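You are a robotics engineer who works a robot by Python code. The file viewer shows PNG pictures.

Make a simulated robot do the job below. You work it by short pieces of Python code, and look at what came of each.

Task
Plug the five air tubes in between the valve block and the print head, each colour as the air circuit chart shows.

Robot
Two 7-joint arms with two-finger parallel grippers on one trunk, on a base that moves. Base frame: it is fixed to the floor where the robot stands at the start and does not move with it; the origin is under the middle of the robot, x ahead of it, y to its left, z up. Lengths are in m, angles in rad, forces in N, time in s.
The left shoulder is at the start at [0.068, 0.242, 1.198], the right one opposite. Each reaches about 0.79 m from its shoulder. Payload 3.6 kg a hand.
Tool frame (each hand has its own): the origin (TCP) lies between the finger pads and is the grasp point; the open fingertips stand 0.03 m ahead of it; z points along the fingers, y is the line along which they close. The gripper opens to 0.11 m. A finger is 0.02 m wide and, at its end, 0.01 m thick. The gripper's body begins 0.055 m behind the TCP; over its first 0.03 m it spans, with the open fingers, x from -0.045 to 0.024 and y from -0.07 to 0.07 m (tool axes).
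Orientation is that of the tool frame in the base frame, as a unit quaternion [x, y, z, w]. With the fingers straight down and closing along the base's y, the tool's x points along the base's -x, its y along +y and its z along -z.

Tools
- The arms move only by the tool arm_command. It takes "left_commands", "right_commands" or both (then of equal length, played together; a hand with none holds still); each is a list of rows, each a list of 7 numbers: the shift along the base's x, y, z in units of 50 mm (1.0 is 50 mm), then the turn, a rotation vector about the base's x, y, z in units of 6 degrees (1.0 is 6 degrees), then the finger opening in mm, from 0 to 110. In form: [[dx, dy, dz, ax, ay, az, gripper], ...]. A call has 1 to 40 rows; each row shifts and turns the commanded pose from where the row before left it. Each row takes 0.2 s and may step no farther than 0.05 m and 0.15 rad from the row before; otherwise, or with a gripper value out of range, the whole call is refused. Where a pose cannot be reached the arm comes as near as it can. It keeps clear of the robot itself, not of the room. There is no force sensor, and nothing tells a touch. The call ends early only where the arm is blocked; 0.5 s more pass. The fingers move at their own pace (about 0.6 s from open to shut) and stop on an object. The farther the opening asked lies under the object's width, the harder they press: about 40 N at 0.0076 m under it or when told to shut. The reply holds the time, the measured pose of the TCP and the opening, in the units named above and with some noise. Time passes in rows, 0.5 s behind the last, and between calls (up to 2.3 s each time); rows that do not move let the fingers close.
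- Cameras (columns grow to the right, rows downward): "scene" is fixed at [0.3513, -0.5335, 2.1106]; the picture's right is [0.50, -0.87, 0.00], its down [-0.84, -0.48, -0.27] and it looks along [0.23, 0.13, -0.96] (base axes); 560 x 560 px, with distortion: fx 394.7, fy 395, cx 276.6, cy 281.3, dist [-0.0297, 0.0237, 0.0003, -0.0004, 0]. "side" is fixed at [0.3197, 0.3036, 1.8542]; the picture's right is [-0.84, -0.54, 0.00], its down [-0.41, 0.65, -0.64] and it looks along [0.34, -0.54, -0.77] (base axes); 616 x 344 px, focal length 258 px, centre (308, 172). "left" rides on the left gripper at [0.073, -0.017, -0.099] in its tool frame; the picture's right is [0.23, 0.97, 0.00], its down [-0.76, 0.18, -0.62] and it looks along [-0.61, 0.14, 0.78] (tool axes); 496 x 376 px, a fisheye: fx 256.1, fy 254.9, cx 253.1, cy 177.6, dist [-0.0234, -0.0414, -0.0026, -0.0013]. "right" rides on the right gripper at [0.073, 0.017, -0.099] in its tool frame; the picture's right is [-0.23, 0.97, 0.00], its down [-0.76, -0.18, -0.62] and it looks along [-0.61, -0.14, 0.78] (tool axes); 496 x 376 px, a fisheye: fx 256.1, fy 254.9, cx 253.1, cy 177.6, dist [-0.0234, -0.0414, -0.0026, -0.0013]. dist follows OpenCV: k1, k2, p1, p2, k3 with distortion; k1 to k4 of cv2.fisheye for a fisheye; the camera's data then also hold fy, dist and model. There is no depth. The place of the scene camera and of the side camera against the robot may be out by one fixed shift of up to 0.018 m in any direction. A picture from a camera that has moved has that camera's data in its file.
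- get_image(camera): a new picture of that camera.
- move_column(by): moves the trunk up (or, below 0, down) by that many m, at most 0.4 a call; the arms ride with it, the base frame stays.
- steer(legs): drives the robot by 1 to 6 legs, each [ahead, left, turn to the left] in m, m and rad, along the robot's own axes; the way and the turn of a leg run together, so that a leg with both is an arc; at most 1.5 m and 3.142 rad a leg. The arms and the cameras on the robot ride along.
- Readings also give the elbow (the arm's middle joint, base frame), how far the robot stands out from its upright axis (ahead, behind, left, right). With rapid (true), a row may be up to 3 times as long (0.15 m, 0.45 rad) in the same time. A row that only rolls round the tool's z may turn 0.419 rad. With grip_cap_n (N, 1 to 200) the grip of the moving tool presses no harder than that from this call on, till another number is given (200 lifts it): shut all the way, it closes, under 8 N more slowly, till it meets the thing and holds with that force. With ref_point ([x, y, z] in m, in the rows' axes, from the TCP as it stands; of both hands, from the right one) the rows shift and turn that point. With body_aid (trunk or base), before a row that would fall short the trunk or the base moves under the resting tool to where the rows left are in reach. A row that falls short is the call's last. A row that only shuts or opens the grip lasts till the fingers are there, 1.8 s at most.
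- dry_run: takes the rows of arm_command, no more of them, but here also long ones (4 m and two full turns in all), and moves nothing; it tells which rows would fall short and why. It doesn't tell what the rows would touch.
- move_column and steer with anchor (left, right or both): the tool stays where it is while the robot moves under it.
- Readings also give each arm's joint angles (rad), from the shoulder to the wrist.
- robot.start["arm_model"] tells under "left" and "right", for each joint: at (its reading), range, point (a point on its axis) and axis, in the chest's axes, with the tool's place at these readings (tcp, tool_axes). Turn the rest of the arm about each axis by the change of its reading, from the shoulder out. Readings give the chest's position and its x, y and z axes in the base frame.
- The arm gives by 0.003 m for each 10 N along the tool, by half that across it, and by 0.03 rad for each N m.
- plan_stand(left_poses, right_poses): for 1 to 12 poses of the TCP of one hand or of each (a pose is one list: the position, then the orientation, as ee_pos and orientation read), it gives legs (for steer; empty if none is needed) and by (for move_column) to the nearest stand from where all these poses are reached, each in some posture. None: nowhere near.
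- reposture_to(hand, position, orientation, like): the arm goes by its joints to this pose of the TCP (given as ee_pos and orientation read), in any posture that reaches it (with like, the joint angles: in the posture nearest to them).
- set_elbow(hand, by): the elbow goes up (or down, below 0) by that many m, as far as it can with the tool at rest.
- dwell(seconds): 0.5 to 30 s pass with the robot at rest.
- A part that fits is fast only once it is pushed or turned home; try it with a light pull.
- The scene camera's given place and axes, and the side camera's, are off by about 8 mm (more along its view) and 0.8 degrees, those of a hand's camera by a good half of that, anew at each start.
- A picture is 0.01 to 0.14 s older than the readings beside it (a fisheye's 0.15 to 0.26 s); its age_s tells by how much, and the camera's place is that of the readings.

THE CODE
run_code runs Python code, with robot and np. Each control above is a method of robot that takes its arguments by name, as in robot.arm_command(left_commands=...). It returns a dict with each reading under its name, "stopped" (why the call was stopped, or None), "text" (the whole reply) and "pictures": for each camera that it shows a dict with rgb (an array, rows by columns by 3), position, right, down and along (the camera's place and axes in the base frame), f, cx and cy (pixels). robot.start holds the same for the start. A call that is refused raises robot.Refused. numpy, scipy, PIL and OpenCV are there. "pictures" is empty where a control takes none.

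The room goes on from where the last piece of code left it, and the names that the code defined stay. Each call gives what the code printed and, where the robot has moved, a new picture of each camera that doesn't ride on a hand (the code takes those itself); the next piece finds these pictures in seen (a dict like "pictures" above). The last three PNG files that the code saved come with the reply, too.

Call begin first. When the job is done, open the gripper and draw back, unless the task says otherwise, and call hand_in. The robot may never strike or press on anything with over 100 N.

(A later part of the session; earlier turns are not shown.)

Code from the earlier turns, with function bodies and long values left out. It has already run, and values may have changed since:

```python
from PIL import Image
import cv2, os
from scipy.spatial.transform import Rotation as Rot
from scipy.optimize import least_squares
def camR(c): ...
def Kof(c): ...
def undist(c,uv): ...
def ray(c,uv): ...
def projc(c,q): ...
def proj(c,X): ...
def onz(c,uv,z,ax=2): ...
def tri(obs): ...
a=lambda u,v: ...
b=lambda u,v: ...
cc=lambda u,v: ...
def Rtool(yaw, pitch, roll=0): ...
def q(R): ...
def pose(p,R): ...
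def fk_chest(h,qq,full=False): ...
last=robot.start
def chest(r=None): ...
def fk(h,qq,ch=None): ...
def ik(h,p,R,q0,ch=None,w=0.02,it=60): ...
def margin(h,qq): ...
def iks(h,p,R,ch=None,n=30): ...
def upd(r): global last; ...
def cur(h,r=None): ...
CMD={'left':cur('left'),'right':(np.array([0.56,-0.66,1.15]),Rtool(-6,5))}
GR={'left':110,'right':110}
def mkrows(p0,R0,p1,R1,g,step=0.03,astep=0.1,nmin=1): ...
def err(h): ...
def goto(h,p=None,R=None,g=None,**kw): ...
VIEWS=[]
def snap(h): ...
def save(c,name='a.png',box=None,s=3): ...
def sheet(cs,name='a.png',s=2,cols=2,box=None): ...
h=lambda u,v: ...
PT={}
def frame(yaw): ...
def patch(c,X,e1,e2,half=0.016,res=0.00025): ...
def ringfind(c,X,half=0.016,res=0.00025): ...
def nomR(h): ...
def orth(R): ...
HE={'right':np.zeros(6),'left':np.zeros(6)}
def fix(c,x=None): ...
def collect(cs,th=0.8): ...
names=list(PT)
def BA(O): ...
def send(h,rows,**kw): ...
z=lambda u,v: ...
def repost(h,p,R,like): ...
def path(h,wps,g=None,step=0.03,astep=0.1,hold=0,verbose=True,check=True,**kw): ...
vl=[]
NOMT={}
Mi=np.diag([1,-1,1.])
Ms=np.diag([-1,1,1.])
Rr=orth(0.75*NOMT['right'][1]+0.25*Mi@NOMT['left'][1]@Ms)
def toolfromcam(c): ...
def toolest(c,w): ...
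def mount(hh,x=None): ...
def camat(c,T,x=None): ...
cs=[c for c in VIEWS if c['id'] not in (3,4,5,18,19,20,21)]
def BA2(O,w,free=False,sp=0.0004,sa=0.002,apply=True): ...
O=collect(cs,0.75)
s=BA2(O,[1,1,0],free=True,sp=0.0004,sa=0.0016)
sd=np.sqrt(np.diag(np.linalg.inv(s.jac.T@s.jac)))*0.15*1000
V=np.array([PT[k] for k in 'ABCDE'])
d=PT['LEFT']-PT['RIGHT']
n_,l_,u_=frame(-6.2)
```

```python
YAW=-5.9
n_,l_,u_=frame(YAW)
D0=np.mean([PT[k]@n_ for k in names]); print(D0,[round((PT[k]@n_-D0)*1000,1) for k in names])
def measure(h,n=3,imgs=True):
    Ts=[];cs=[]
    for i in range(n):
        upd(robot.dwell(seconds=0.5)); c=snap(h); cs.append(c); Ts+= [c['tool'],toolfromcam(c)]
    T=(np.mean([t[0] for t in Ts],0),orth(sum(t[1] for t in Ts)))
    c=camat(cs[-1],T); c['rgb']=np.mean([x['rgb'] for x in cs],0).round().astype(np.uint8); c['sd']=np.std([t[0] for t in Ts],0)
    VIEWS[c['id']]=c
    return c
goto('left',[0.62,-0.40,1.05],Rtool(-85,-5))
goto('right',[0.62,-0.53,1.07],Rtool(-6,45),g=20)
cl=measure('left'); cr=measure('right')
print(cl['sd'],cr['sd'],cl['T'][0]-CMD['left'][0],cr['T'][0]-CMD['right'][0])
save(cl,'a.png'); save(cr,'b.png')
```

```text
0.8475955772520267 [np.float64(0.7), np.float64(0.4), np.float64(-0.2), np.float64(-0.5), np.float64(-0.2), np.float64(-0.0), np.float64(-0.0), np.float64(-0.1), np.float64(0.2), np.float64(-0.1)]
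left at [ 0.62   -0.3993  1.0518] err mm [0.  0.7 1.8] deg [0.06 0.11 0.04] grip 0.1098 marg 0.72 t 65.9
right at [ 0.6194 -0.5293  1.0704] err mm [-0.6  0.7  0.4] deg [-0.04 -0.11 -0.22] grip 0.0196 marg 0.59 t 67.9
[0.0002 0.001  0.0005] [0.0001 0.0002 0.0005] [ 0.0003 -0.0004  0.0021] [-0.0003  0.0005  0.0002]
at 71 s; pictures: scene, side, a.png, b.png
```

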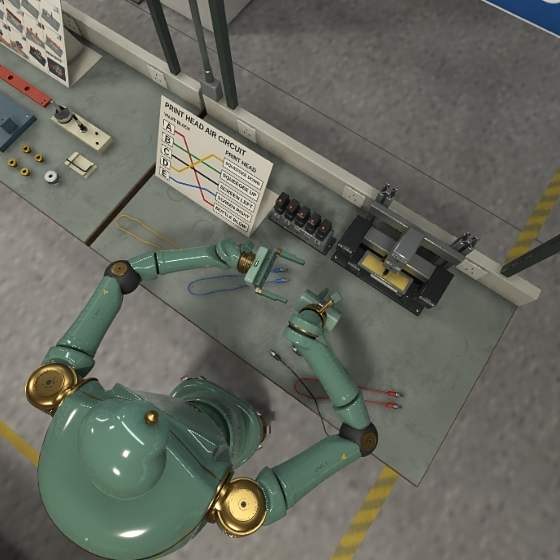

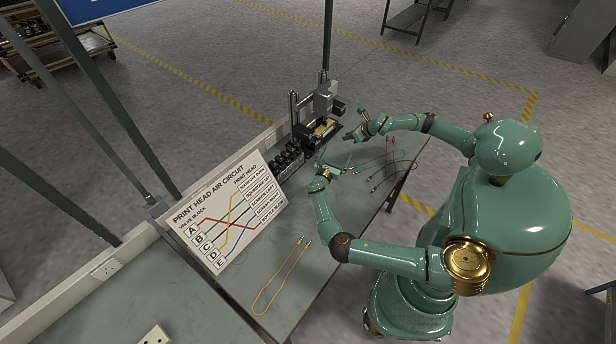

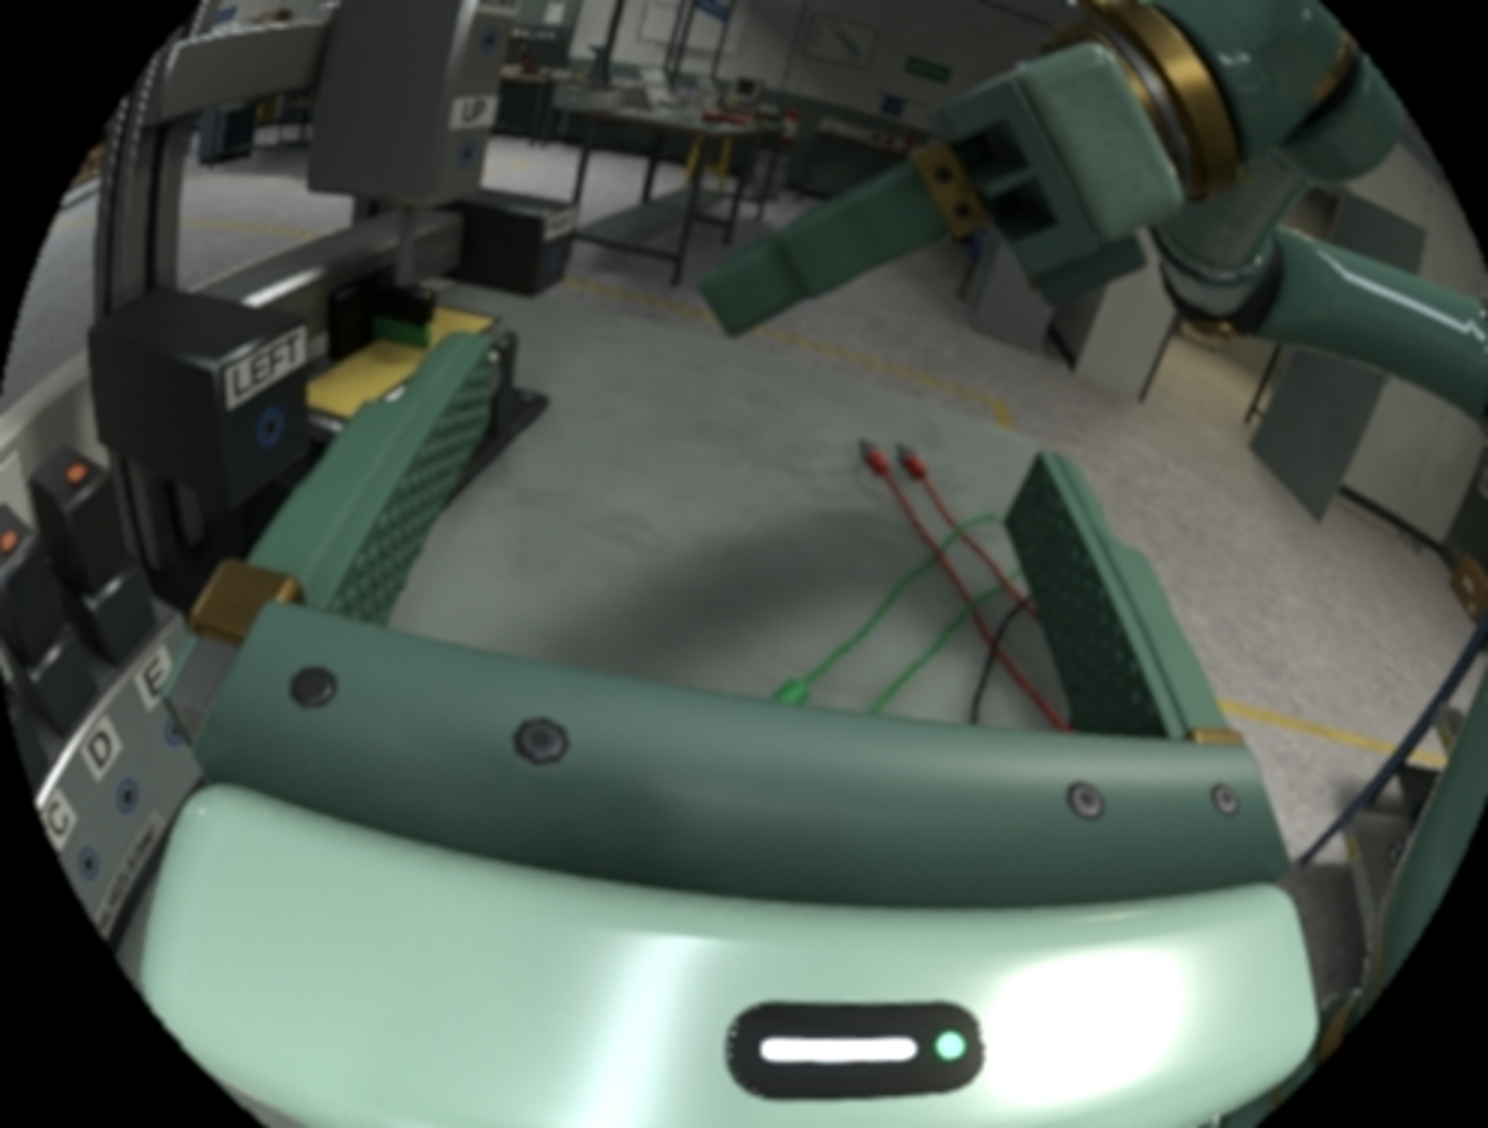

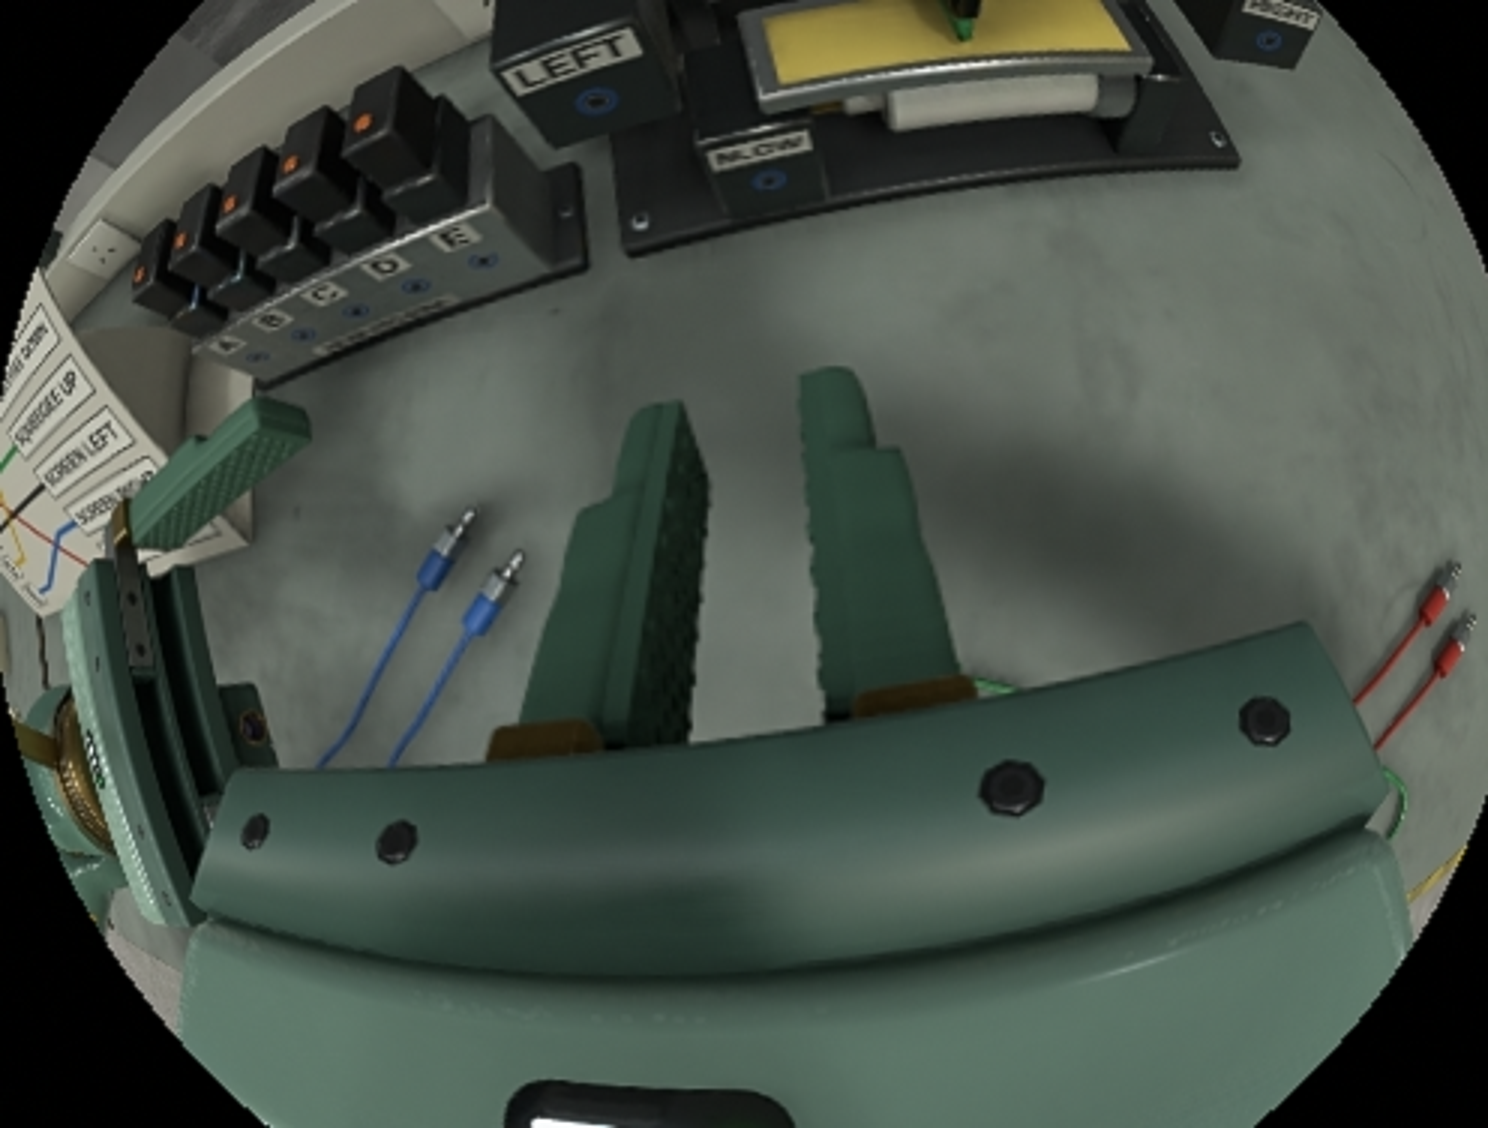

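```python
def fix(c,x=None):
    if 'T' in c: return camat(c,c['T'])
    return camat(c,toolest(c,[1,1,0]))
def toolcam(c):
    return camat(c,(np.zeros(3),np.eye(3)))
t3=lambda u,v:(u/3-.5,v/3-.5)
ct=toolcam(cr)
print('inner top L',onz(ct,t3(681,402),-0.010,1),'inner bot L',onz(ct,t3(708,475),-0.010,1),onz(ct,t3(681,402),0.03,2),onz(ct,t3(801,375),0.03,2))
Tr=cr['T']
cl2=dict(cl); cl2['position']=Tr[1].T@(cl['position']-Tr[0]); cl2['right'],cl2['down'],cl2['along']=(Tr[1].T@camR(cl)).T
for uv in [(699,289),(733,337),(775,235),(808,298),(912,160),(945,235)]: print(uv,onz(cl2,t3(*uv),-0.015,1))
from PIL import ImageDraw
def rect(c,X,e1,e2,w=(-0.06,0.02),hh=(-0.02,0.02),res=0.00005,grid=0.005):
    a=np.arange(w[0],w[1],res); b=np.arange(hh[0],hh[1],res); U,V=np.meshgrid(a[::4],b[::4])
    W=X+U[...,None]*e1+V[...,None]*e2
    uv=proj(c,W.reshape(-1,3)).reshape(U.shape+(2,)).astype(np.float32)
    gx,gy=np.meshgrid(np.arange(len(a))/4,np.arange(len(b))/4)
    uv=cv2.remap(uv,gx.astype(np.float32),gy.astype(np.float32),cv2.INTER_LINEAR,borderMode=cv2.BORDER_REPLICATE)
    im=cv2.remap(c['rgb'],uv[...,0],uv[...,1],cv2.INTER_CUBIC)
    im=(255*(im/255.)**0.75).astype(np.uint8)
    if grid:
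        for x in np.arange(np.ceil(w[0]/grid),w[1]/grid):
            for y in np.arange(np.ceil(hh[0]/grid),hh[1]/grid):
                pt=(int(round((x*grid-w[0])/res)),int(round((y*grid-hh[0])/res)))
                cv2.drawMarker(im,pt,(255,0,255) if x==0 or y==0 else (255,255,0),cv2.MARKER_CROSS,7,1)
    return im
ims=[]
for c in [VIEWS[20],VIEWS[21]]:
    c=fix(c); a_,l2,_=frame(58.5)
    X=onz(c,[h(490,877-752),z(732,215)][c['id']-20],0.857); print(X)
    ims.append(rect(c,X,a_,-l2,w=(-0.06,0.01),hh=(-0.015,0.015)))
save(np.vstack(ims),s=1)
```

```text
inner top L [ 0.0118 -0.01    0.0248] inner bot L [-0.0055 -0.01    0.0265] [ 0.0091 -0.0113  0.03  ] [0.0094 0.0112 0.03  ]
(699, 289) [ 0.0083 -0.015   0.0315]
(733, 337) [-0.01   -0.015   0.0305]
(775, 235) [ 0.0112 -0.015   0.0027]
(808, 298) [-0.0102 -0.015   0.004 ]
(912, 160) [ 0.0124 -0.015  -0.0431]
(945, 235) [-0.0114 -0.015  -0.0408]
[ 0.5624 -0.5038  0.857 ]
[ 0.5629 -0.5041  0.857 ]
at 71 s; pictures: a.png
```

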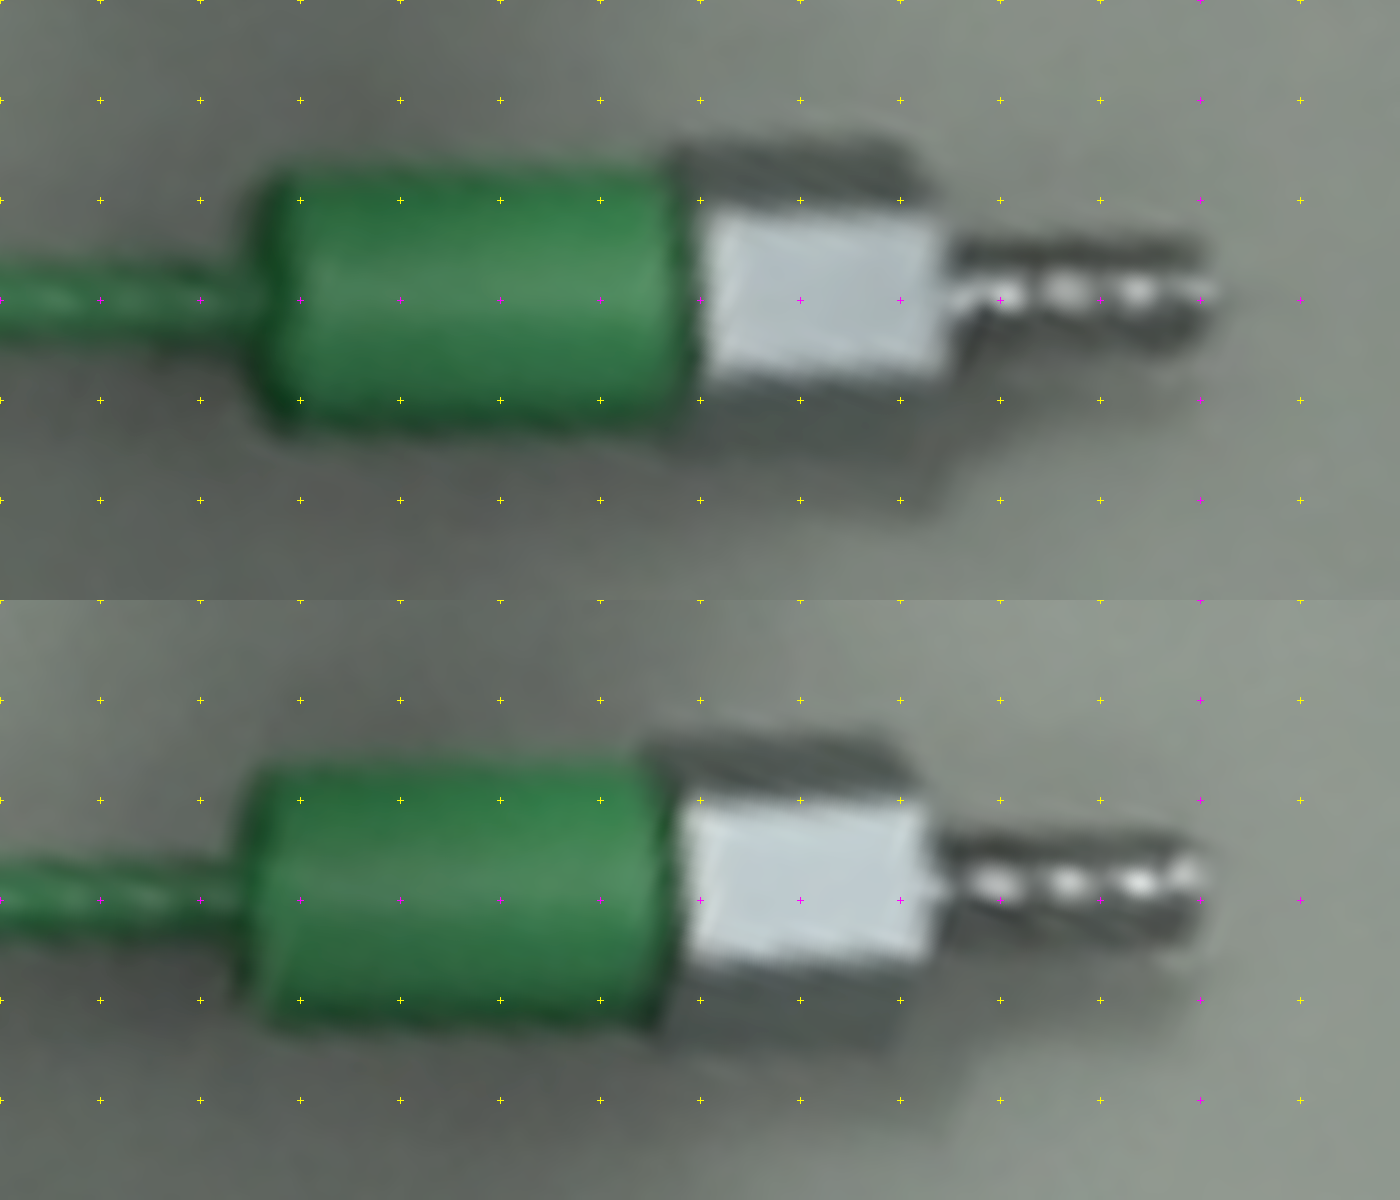

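```python
PITCH=45
Gt=np.array([-0.0095,0,0.03])+0.006*np.array([np.cos(np.radians(PITCH)),0,-np.sin(np.radians(PITCH))])
ZP=0.8575
LS=0.037  # tip to sleeve centre
def axis(yaw,el=0):
    y,e=np.radians(yaw),np.radians(el); return np.array([np.cos(y)*np.cos(e),np.sin(y)*np.cos(e),np.sin(e)])
def plug_lines(tip,a,cam,roll=0):
    a=a/np.linalg.norm(a); s=np.cross([0,0,1.],a); s/=np.linalg.norm(s); u=np.cross(a,s); L=[]
    t=np.linspace(0,2*np.pi,33)[:,None]
    for d0,d1,r in [(0,0.015,0.003),(0.027,0.047,0.0068)]:
        v=np.cross(a,cam-tip); v/=np.linalg.norm(v)
        for d in (d0,d1): L.append(tip-d*a+r*(np.cos(t)*s+np.sin(t)*u))
        for sg in (1,-1): L.append(np.array([tip-d0*a+sg*r*v,tip-d1*a+sg*r*v]))
    t=np.radians(np.arange(7)*60+roll)[:,None]; hx=0.008*(np.cos(t)*s+np.sin(t)*u)
    for d in (0.015,0.027): L.append(tip-d*a+hx)
    L.append(np.array([tip+0.004*a,tip-0.06*a]))
    return L
def view_plug(c,tip,a,res=0.0001,w=(-0.06,0.025),hh=(-0.02,0.02),draw=True,extra=[],grid=0.005):
    # picture on the plane through the plug axis that faces the camera
    v=np.cross(c['position']-tip,a); v=-v/np.linalg.norm(v); nn=np.cross(a,v)
    im=rect(c,tip,a,v,w,hh,res,grid)
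    if draw:
        ov=im.copy()
        for L,col in [(L,(255,255,255)) for L in plug_lines(tip,a,c['position'])]+[(L,(255,80,80)) for L in extra]:
            d=L-c['position']; W=c['position']+d*(((tip-c['position'])@nn)/(d@nn))[:,None]-tip
            pts=np.c_[(W@a-w[0])/res,(W@v-hh[0])/res]
            cv2.polylines(ov,[(pts*16).astype(np.int32)],False,col,1,cv2.LINE_AA,4)
        im=cv2.addWeighted(im,0.55,ov,0.45,0)
    return im
def hoverpose(S,yaw,up=0.03,back=0.0):
    R=Rtool(yaw,PITCH); return np.array(S)+[0,0,up]-back*axis(yaw)-R@Gt,R
tipB1=onz(cr,t3(474,510),ZP); rearB1=onz(cr,t3(426,588),ZP); tipB2=onz(cr,t3(520,552),ZP); rearB2=onz(cr,t3(474,632),ZP)
print(tipB1,rearB1,tipB2,rearB2)
def yawof(v): return np.degrees(np.arctan2(v[1],v[0]))
yw=yawof(tipB1-rearB1); print(yw,yawof(tipB2-rearB2))
goto('right',[0.58,-0.68,1.08],Rtool(-6,45),g=28)
S=tipB1-LS*axis(yw)
p,R=hoverpose(S,yw,0.04,0.01)
path('left',[(p+[0,0,0.08],R),(p,R)],g=28,hold=1)
c=measure('left',2); print(last['left_joint angles'])
save(c,'a.png',s=2)
save(np.vstack([view_plug(c,tipB1,axis(yw)),view_plug(cr,tipB1,axis(yw))]),'b.png',s=1)
```

```text
[ 0.7022 -0.3675  0.8575] [ 0.672  -0.3299  0.8575] [ 0.6745 -0.3881  0.8575] [ 0.6435 -0.353   0.8575]
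-51.294924682268125 -48.578503490680795
right at [ 0.5787 -0.6781  1.0794] err mm [-1.3  1.9 -0.6] deg [ 0.09 -0.12  0.08] grip 0.0278 marg 0.44 t 72.6
left at [ 0.6665 -0.318   0.9212] err mm [2.8 1.5 1.8] deg [ 0.06  0.09 -0.13] grip 0.0281 marg 0.05 t 75.9
[1.943, 0.131, -2.52, 1.3, 0.141, 0.089, -1.201]
at 77 s; pictures: scene, side, a.png, b.png
```

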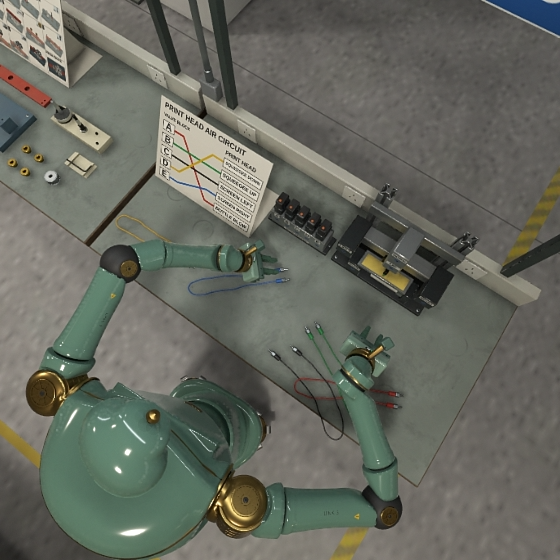

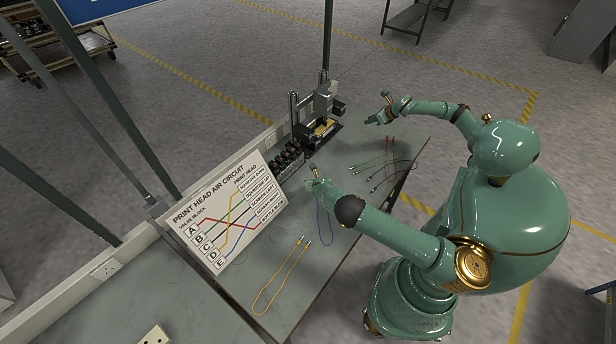

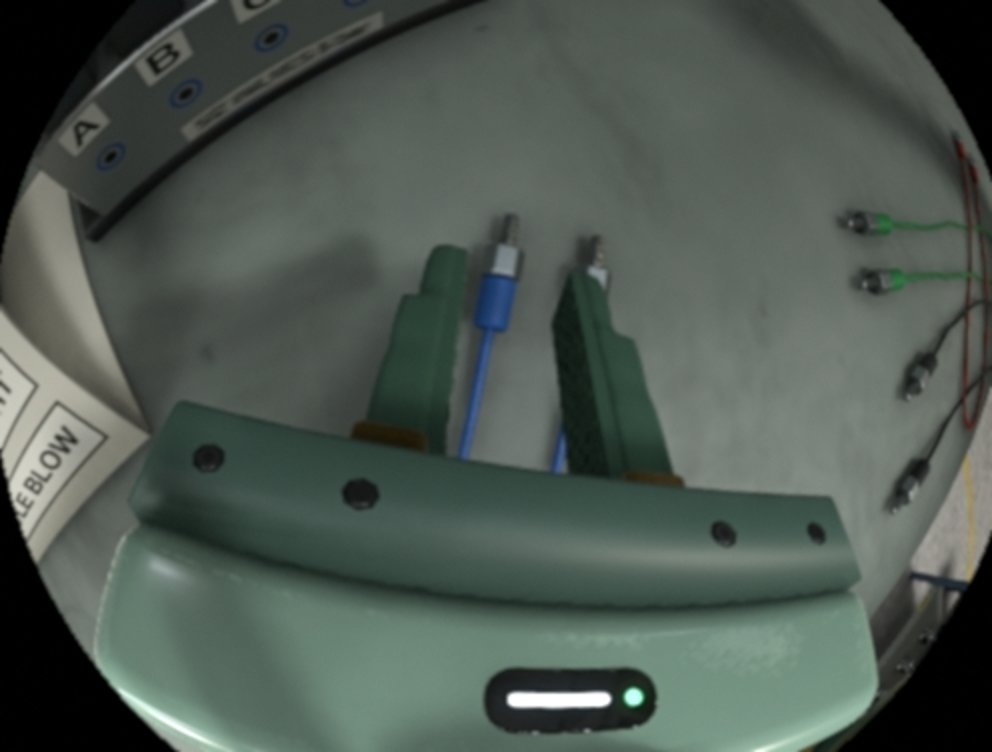

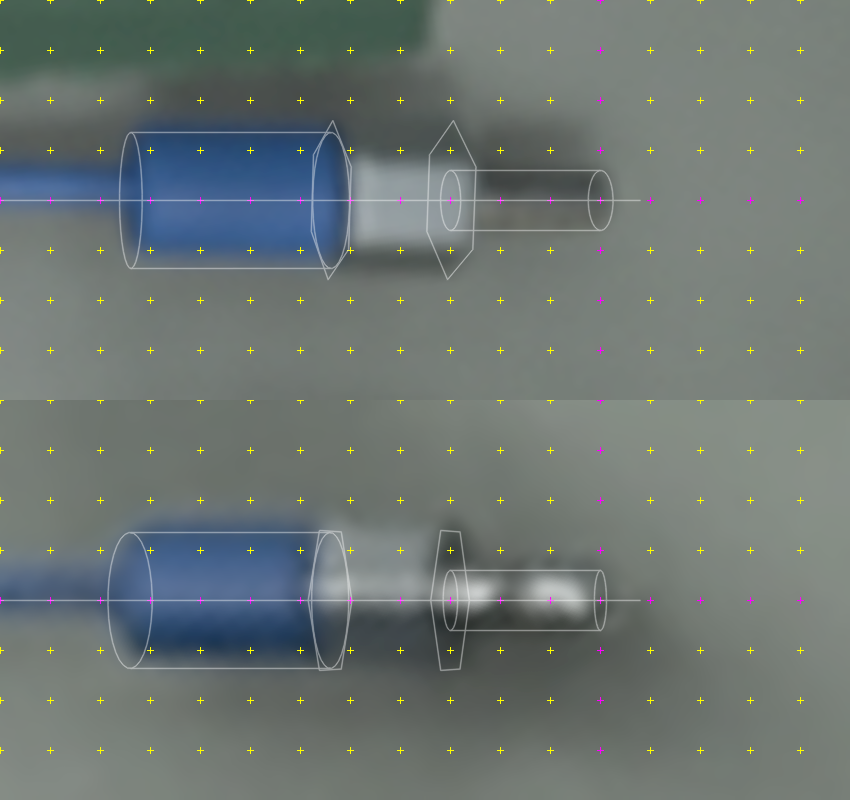

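```python
def overlay(c,lines,box,s):
    im=np.array(Image.fromarray(c['rgb'][box[1]:box[3],box[0]:box[2]]).resize(((box[2]-box[0])*s,(box[3]-box[1])*s),Image.BICUBIC))
    for L,col in lines:
        uv=(proj(c,np.array(L))-box[:2]+0.5)*s
        cv2.polylines(im,[uv.astype(np.int32)],False,col,1,cv2.LINE_AA)
    return im
bx,by,_=last['robot x, y, heading']
t=np.linspace(0,2*np.pi,60)
L=[(np.c_[bx+r*np.cos(t),by+r*np.sin(t),t*0+zz],col) for r,zz,col in [(0.2,0.83,(255,0,0)),(0.3,0.83,(255,255,0)),(0.28,0.1,(0,255,255))]]
save(overlay(seen['scene'],L,(60,280,340,520),5),'a.png',s=1)
save(overlay(seen['side'],L,(320,150,580,344),5),'b.png',s=1)
save(VIEWS[20],'c.png',box=(0,50,200,376),s=4)
```

```text
at 77 s; pictures: a.png, b.png, c.png
```

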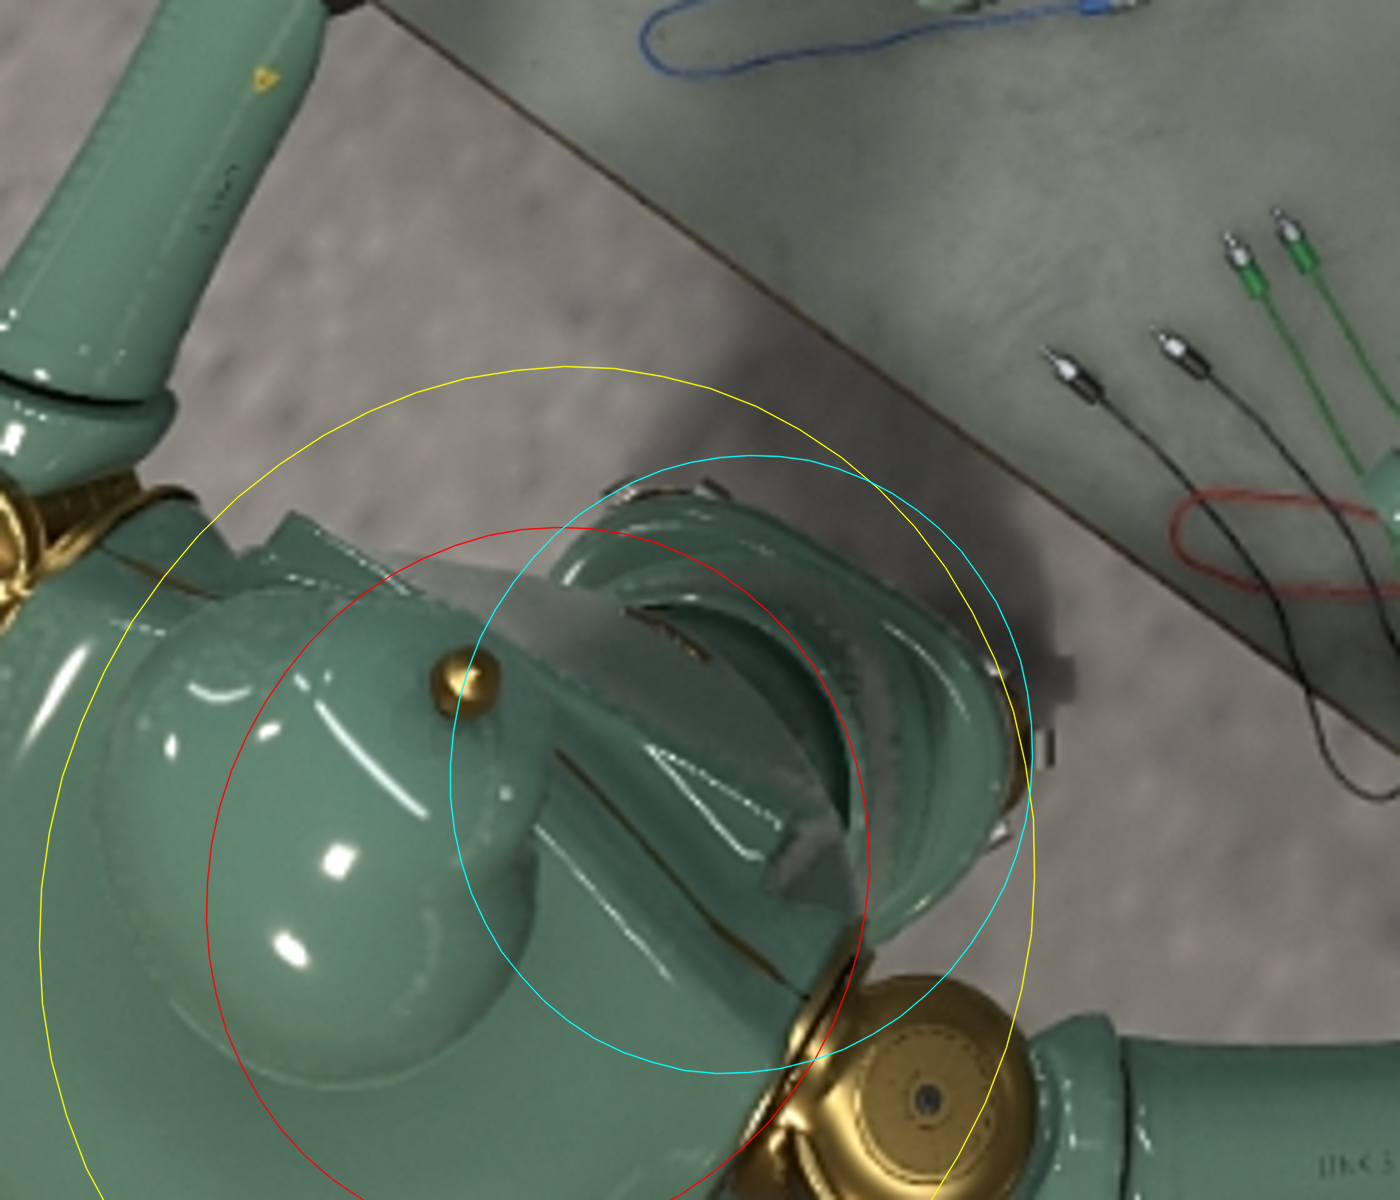

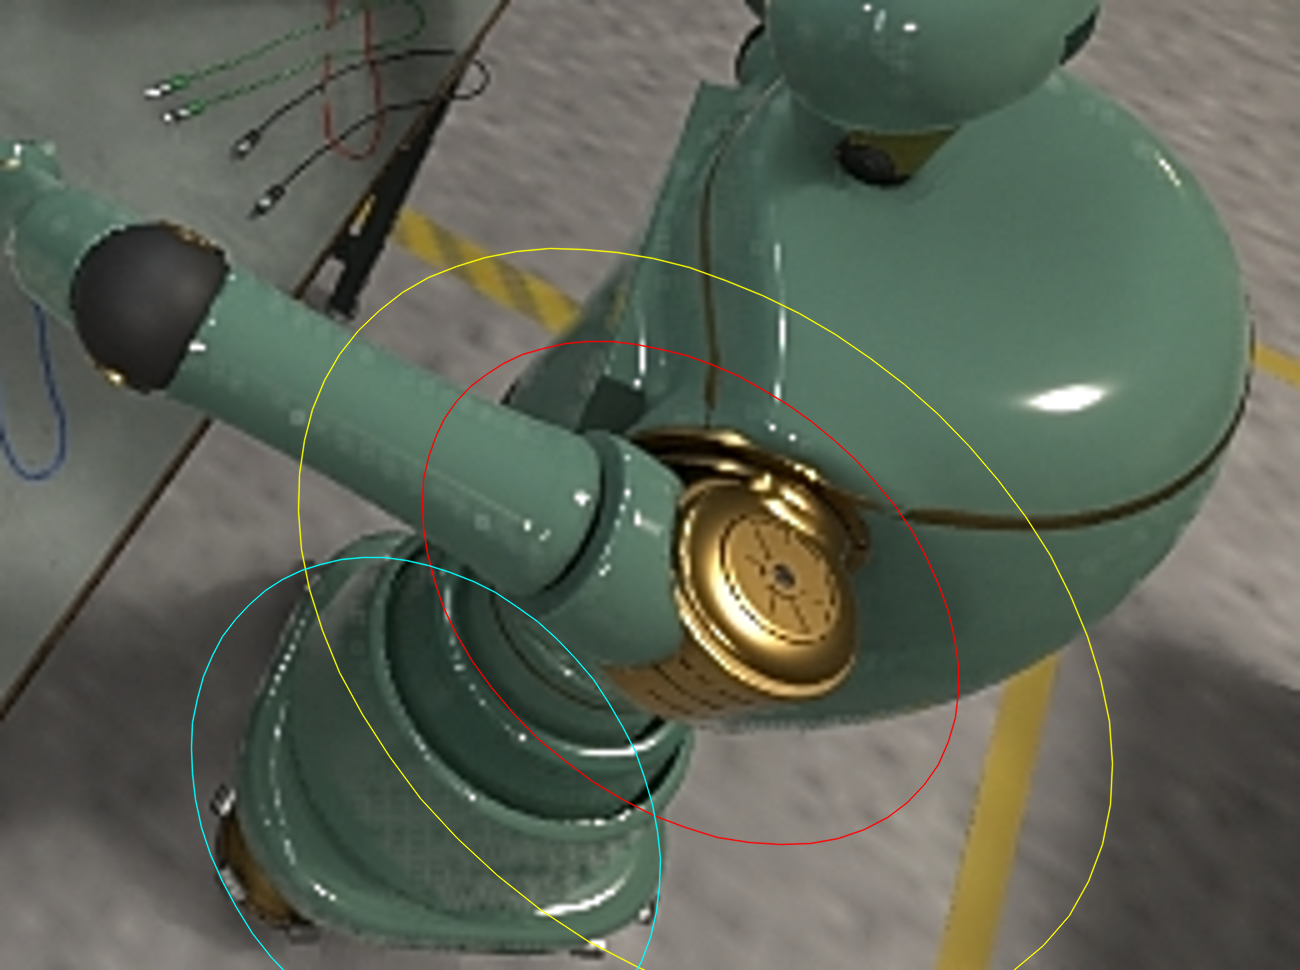

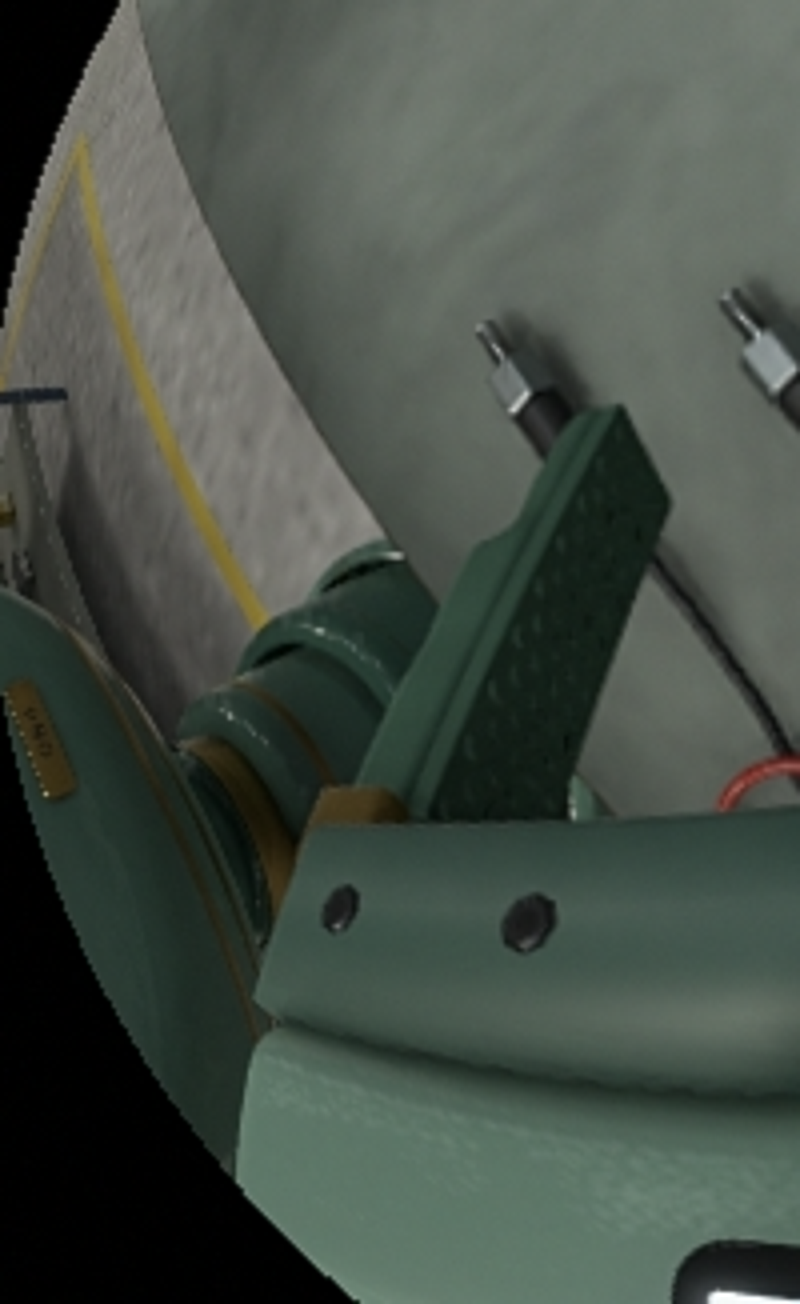

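```python
def resync(hs=('left','right'),n=4):
    acc={h:[] for h in hs}
    for i in range(n):
        upd(robot.dwell(seconds=0.5))
        for h in hs: acc[h].append(cur(h))
    for h in hs: CMD[h]=(np.mean([t[0] for t in acc[h]],0),orth(sum(t[1] for t in acc[h])))
def drive(x,y,hd=0.0,**kw):
    bx,by,bh=last['robot x, y, heading']; d=np.array([x-bx,y-by]); c,s=np.cos(bh),np.sin(bh)
    r=upd(robot.steer(legs=[[float(c*d[0]+s*d[1]),float(-s*d[0]+c*d[1]),float(hd-bh)]],**kw))
    resync(); print('base',last['robot x, y, heading'],r['stopped'],CMD['left'][0],CMD['right'][0]); return r
tipB1=tipB1+0.0003*frame(yw)[1]; ywB1=-52.3
goto('left',[0.58,-0.25,1.02],Rtool(-40,35))
goto('right',[0.52,-0.68,1.08])
drive(0.11,-0.42)
r=upd(robot.set_elbow(hand='left',by=-0.07)); print(r['text'])
```

```text
left at [ 0.5794 -0.2478  1.0227] err mm [-0.6  2.2  2.7] deg [ 0.02 -0.16  0.08] grip 0.0281 marg 0.11 t 78.3
right at [ 0.5196 -0.6787  1.0795] err mm [-0.4  1.3 -0.5] deg [ 0.02 -0.22 -0.07] grip 0.0278 marg 0.21 t 79.1
base [0.1127, -0.4145, 0.003] None [ 0.6614 -0.3276  1.0218] [ 0.6022 -0.76    1.0796]
time_s: 84.2
left_ee_pos: [0.6618, -0.3276, 1.0217]
left_orientation: [0.834, -0.3, 0.435, 0.156]
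left_grip_width: 0.0281
left_joint angles: [1.993, 0.728, -2.107, 2.032, 0.733, -0.599, -1.689]
left_elbow: [0.4277, 0.0122, 1.2407]
right_ee_pos: [0.6025, -0.7601, 1.0792]
right_orientation: [0.923, -0.048, 0.382, 0.02]
right_grip_width: 0.0278
right_joint angles: [1.15, 1.316, -0.853, 2.307, 1.4, -1.646, -1.606]
right_elbow: [0.2798, -0.9565, 1.1538]
trunk travel left (down, up): [-0.308, 0.455]
robot x, y, heading: [0.1126, -0.4145, 0.003]
stands out: [0.588, 0.304, 0.504, 0.61]
chest position: [0.1646, -0.4192, 1.1916]
chest axes: [[0.9895, 0.0027, -0.1442], [-0.0027, 1.0, 0.0002], [0.1442, 0.0002, 0.9895]]
at 84 s; pictures: scene, side
```

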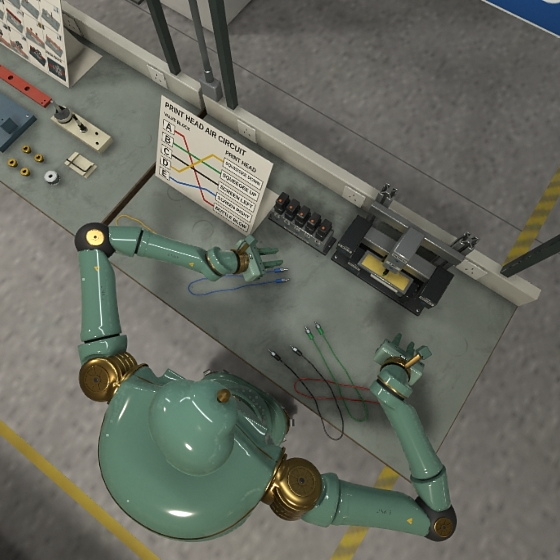

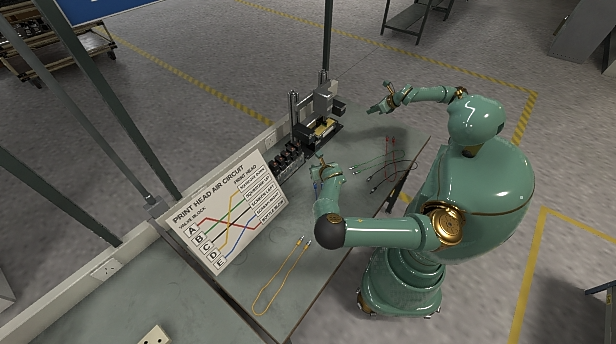

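```python
def dry(h,wps):
    p0,R0=CMD[h]; rows=[]
    for p1,R1 in wps:
        rows+=mkrows(p0,R0,p1,R1,GR[h],0.3,0.6); p0,R0=np.array(p1),R1
    return robot.dry_run(**{h+'_commands':rows})['text']
def portpose(k,back=0.0):
    R=Rtool(YAW,PITCH); return PT[k]-(back+LS)*n_-R@Gt,R
S=tipB1-LS*axis(ywB1)
print(dry('left',[hoverpose(S,ywB1,0.03),hoverpose(S,ywB1,0),hoverpose(S,ywB1,0.08),portpose('E',0.05),portpose('E',-0.018)]))
p,R=hoverpose(S,ywB1,0.015)
path('left',[(p+[0,0,0.05],R),(p,R)],g=26,hold=1)
c=measure('left',2); print(last['left_joint angles'],c['T'][0]-CMD['left'][0])
save(c,'a.png',s=2)
save(view_plug(c,tipB1,axis(ywB1)),'b.png',s=1)
```

```text
every row is in reach
left at [ 0.6698 -0.3264  0.8953] err mm [-1.1  0.2  0.9] deg [ 0.08  0.41 -0.17] grip 0.0257 marg 0.21 t 85.6
[1.855, 0.522, -2.349, 1.693, 0.705, -0.169, -2.002] [-0.0012  0.0001  0.001 ]
at 87 s; pictures: scene, side, a.png, b.png
```

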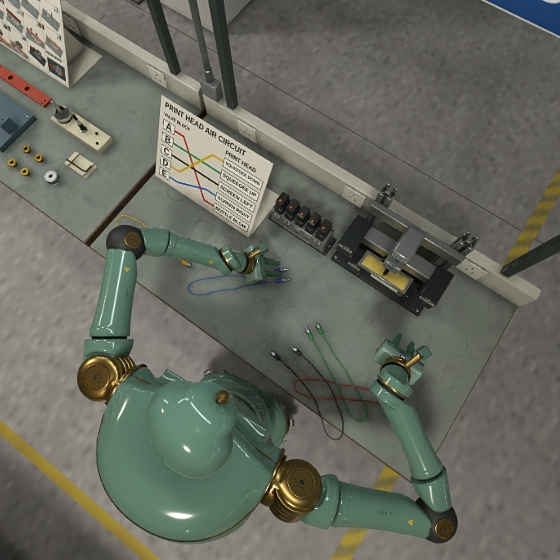

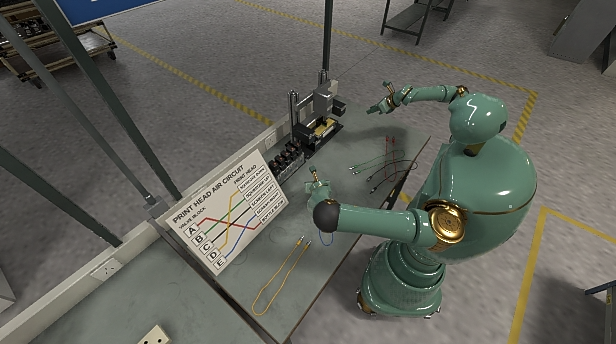

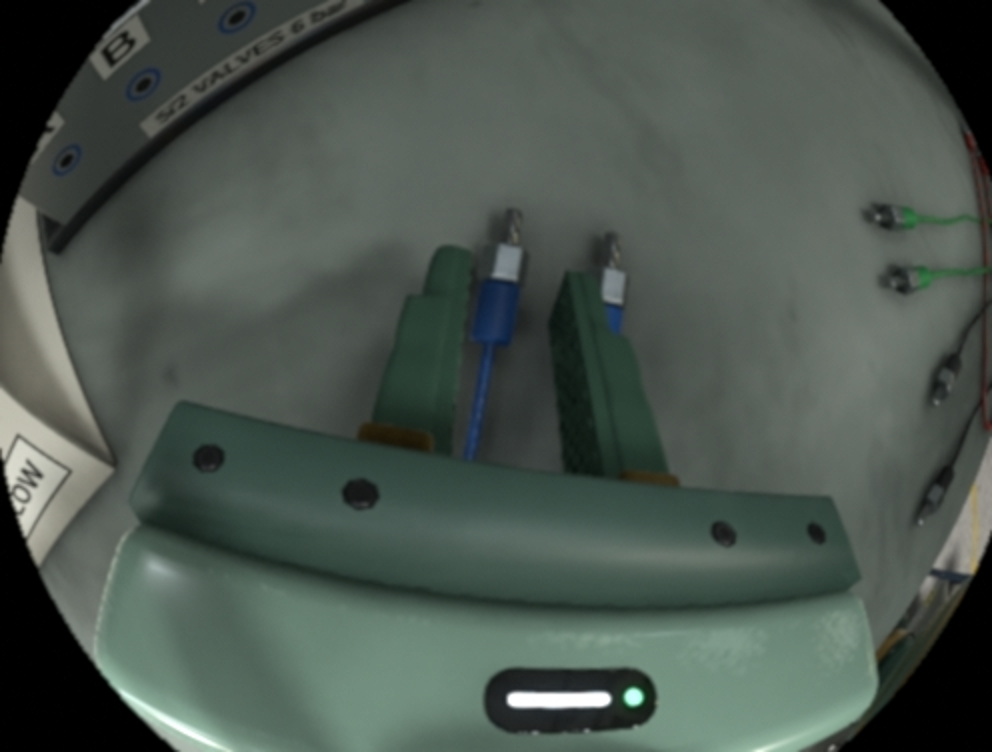

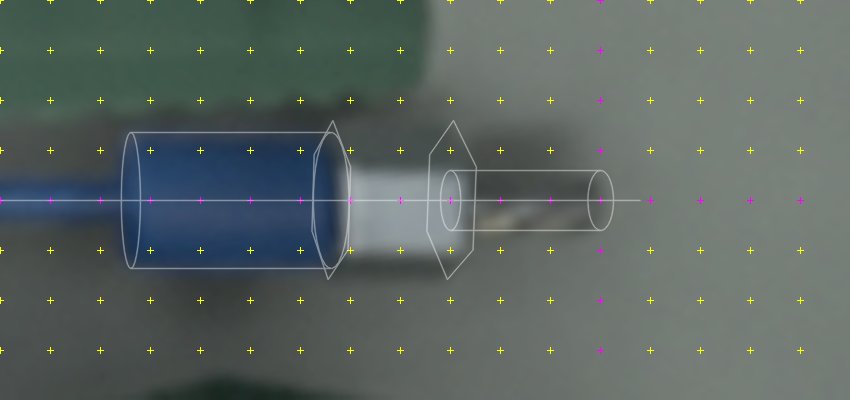

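```python
def settle(h,p,R,n=2,it=1,step=0.01):
    # go to pose, measure, correct the remaining error
    goto(h,p,R,step=step,verbose=False)
    for i in range(it):
        c=measure(h,n); CMD[h]=c['T']; e=(c['T'][0]-p)*1000,np.degrees(Rot.from_matrix(c['T'][1]@R.T).as_rotvec())
        print('settle err',e[0].round(1),e[1].round(2))
        goto(h,p,R,verbose=False)
CMD['left']=c['T']
p,R=hoverpose(S,ywB1,0.0)
goto('left',p,R,step=0.005)
c0=measure('left',3); print('err',(c0['T'][0]-p)*1000)
goto('left',g=0,hold=2,check=False)
c1=measure('left',3); print('err',(c1['T'][0]-p)*1000, last['left_grip_width'])
goto('left',p+[0,0,0.04],step=0.01)
c2=measure('left',2)
def nominal(T):
    a=T[1]@np.array([np.sin(np.radians(PITCH)),0,np.cos(np.radians(PITCH))]); return T[0]+T[1]@Gt+LS*a,a
save(np.vstack([view_plug(x,*nominal(x['T'])) for x in (c0,c1,c2)]),'b.png',s=1)
save(c2,'a.png',s=2)
```

```text
left at [ 0.6717 -0.3275  0.8786] err mm [ 0.8 -0.9 -0.8] deg [ 0.   -0.24 -0.09] grip 0.0257 marg 0.25 t 87.9
err [ 1.2169 -0.6662  0.0347]
left at [ 0.6711 -0.3278  0.8788] err mm [ 0.2 -1.2 -0.6] deg [-0.14 -0.29 -0.11] grip 0.0121 marg 0.26 t 90.3
err [ 0.0291 -1.0061 -0.3427] 0.0121
left at [ 0.6706 -0.3278  0.9182] err mm [-0.3 -1.2 -1.2] deg [-0.14 -0.29 -0.11] grip 0.0121 marg 0.18 t 93.0
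at 94 s; pictures: scene, side, b.png, a.png
```

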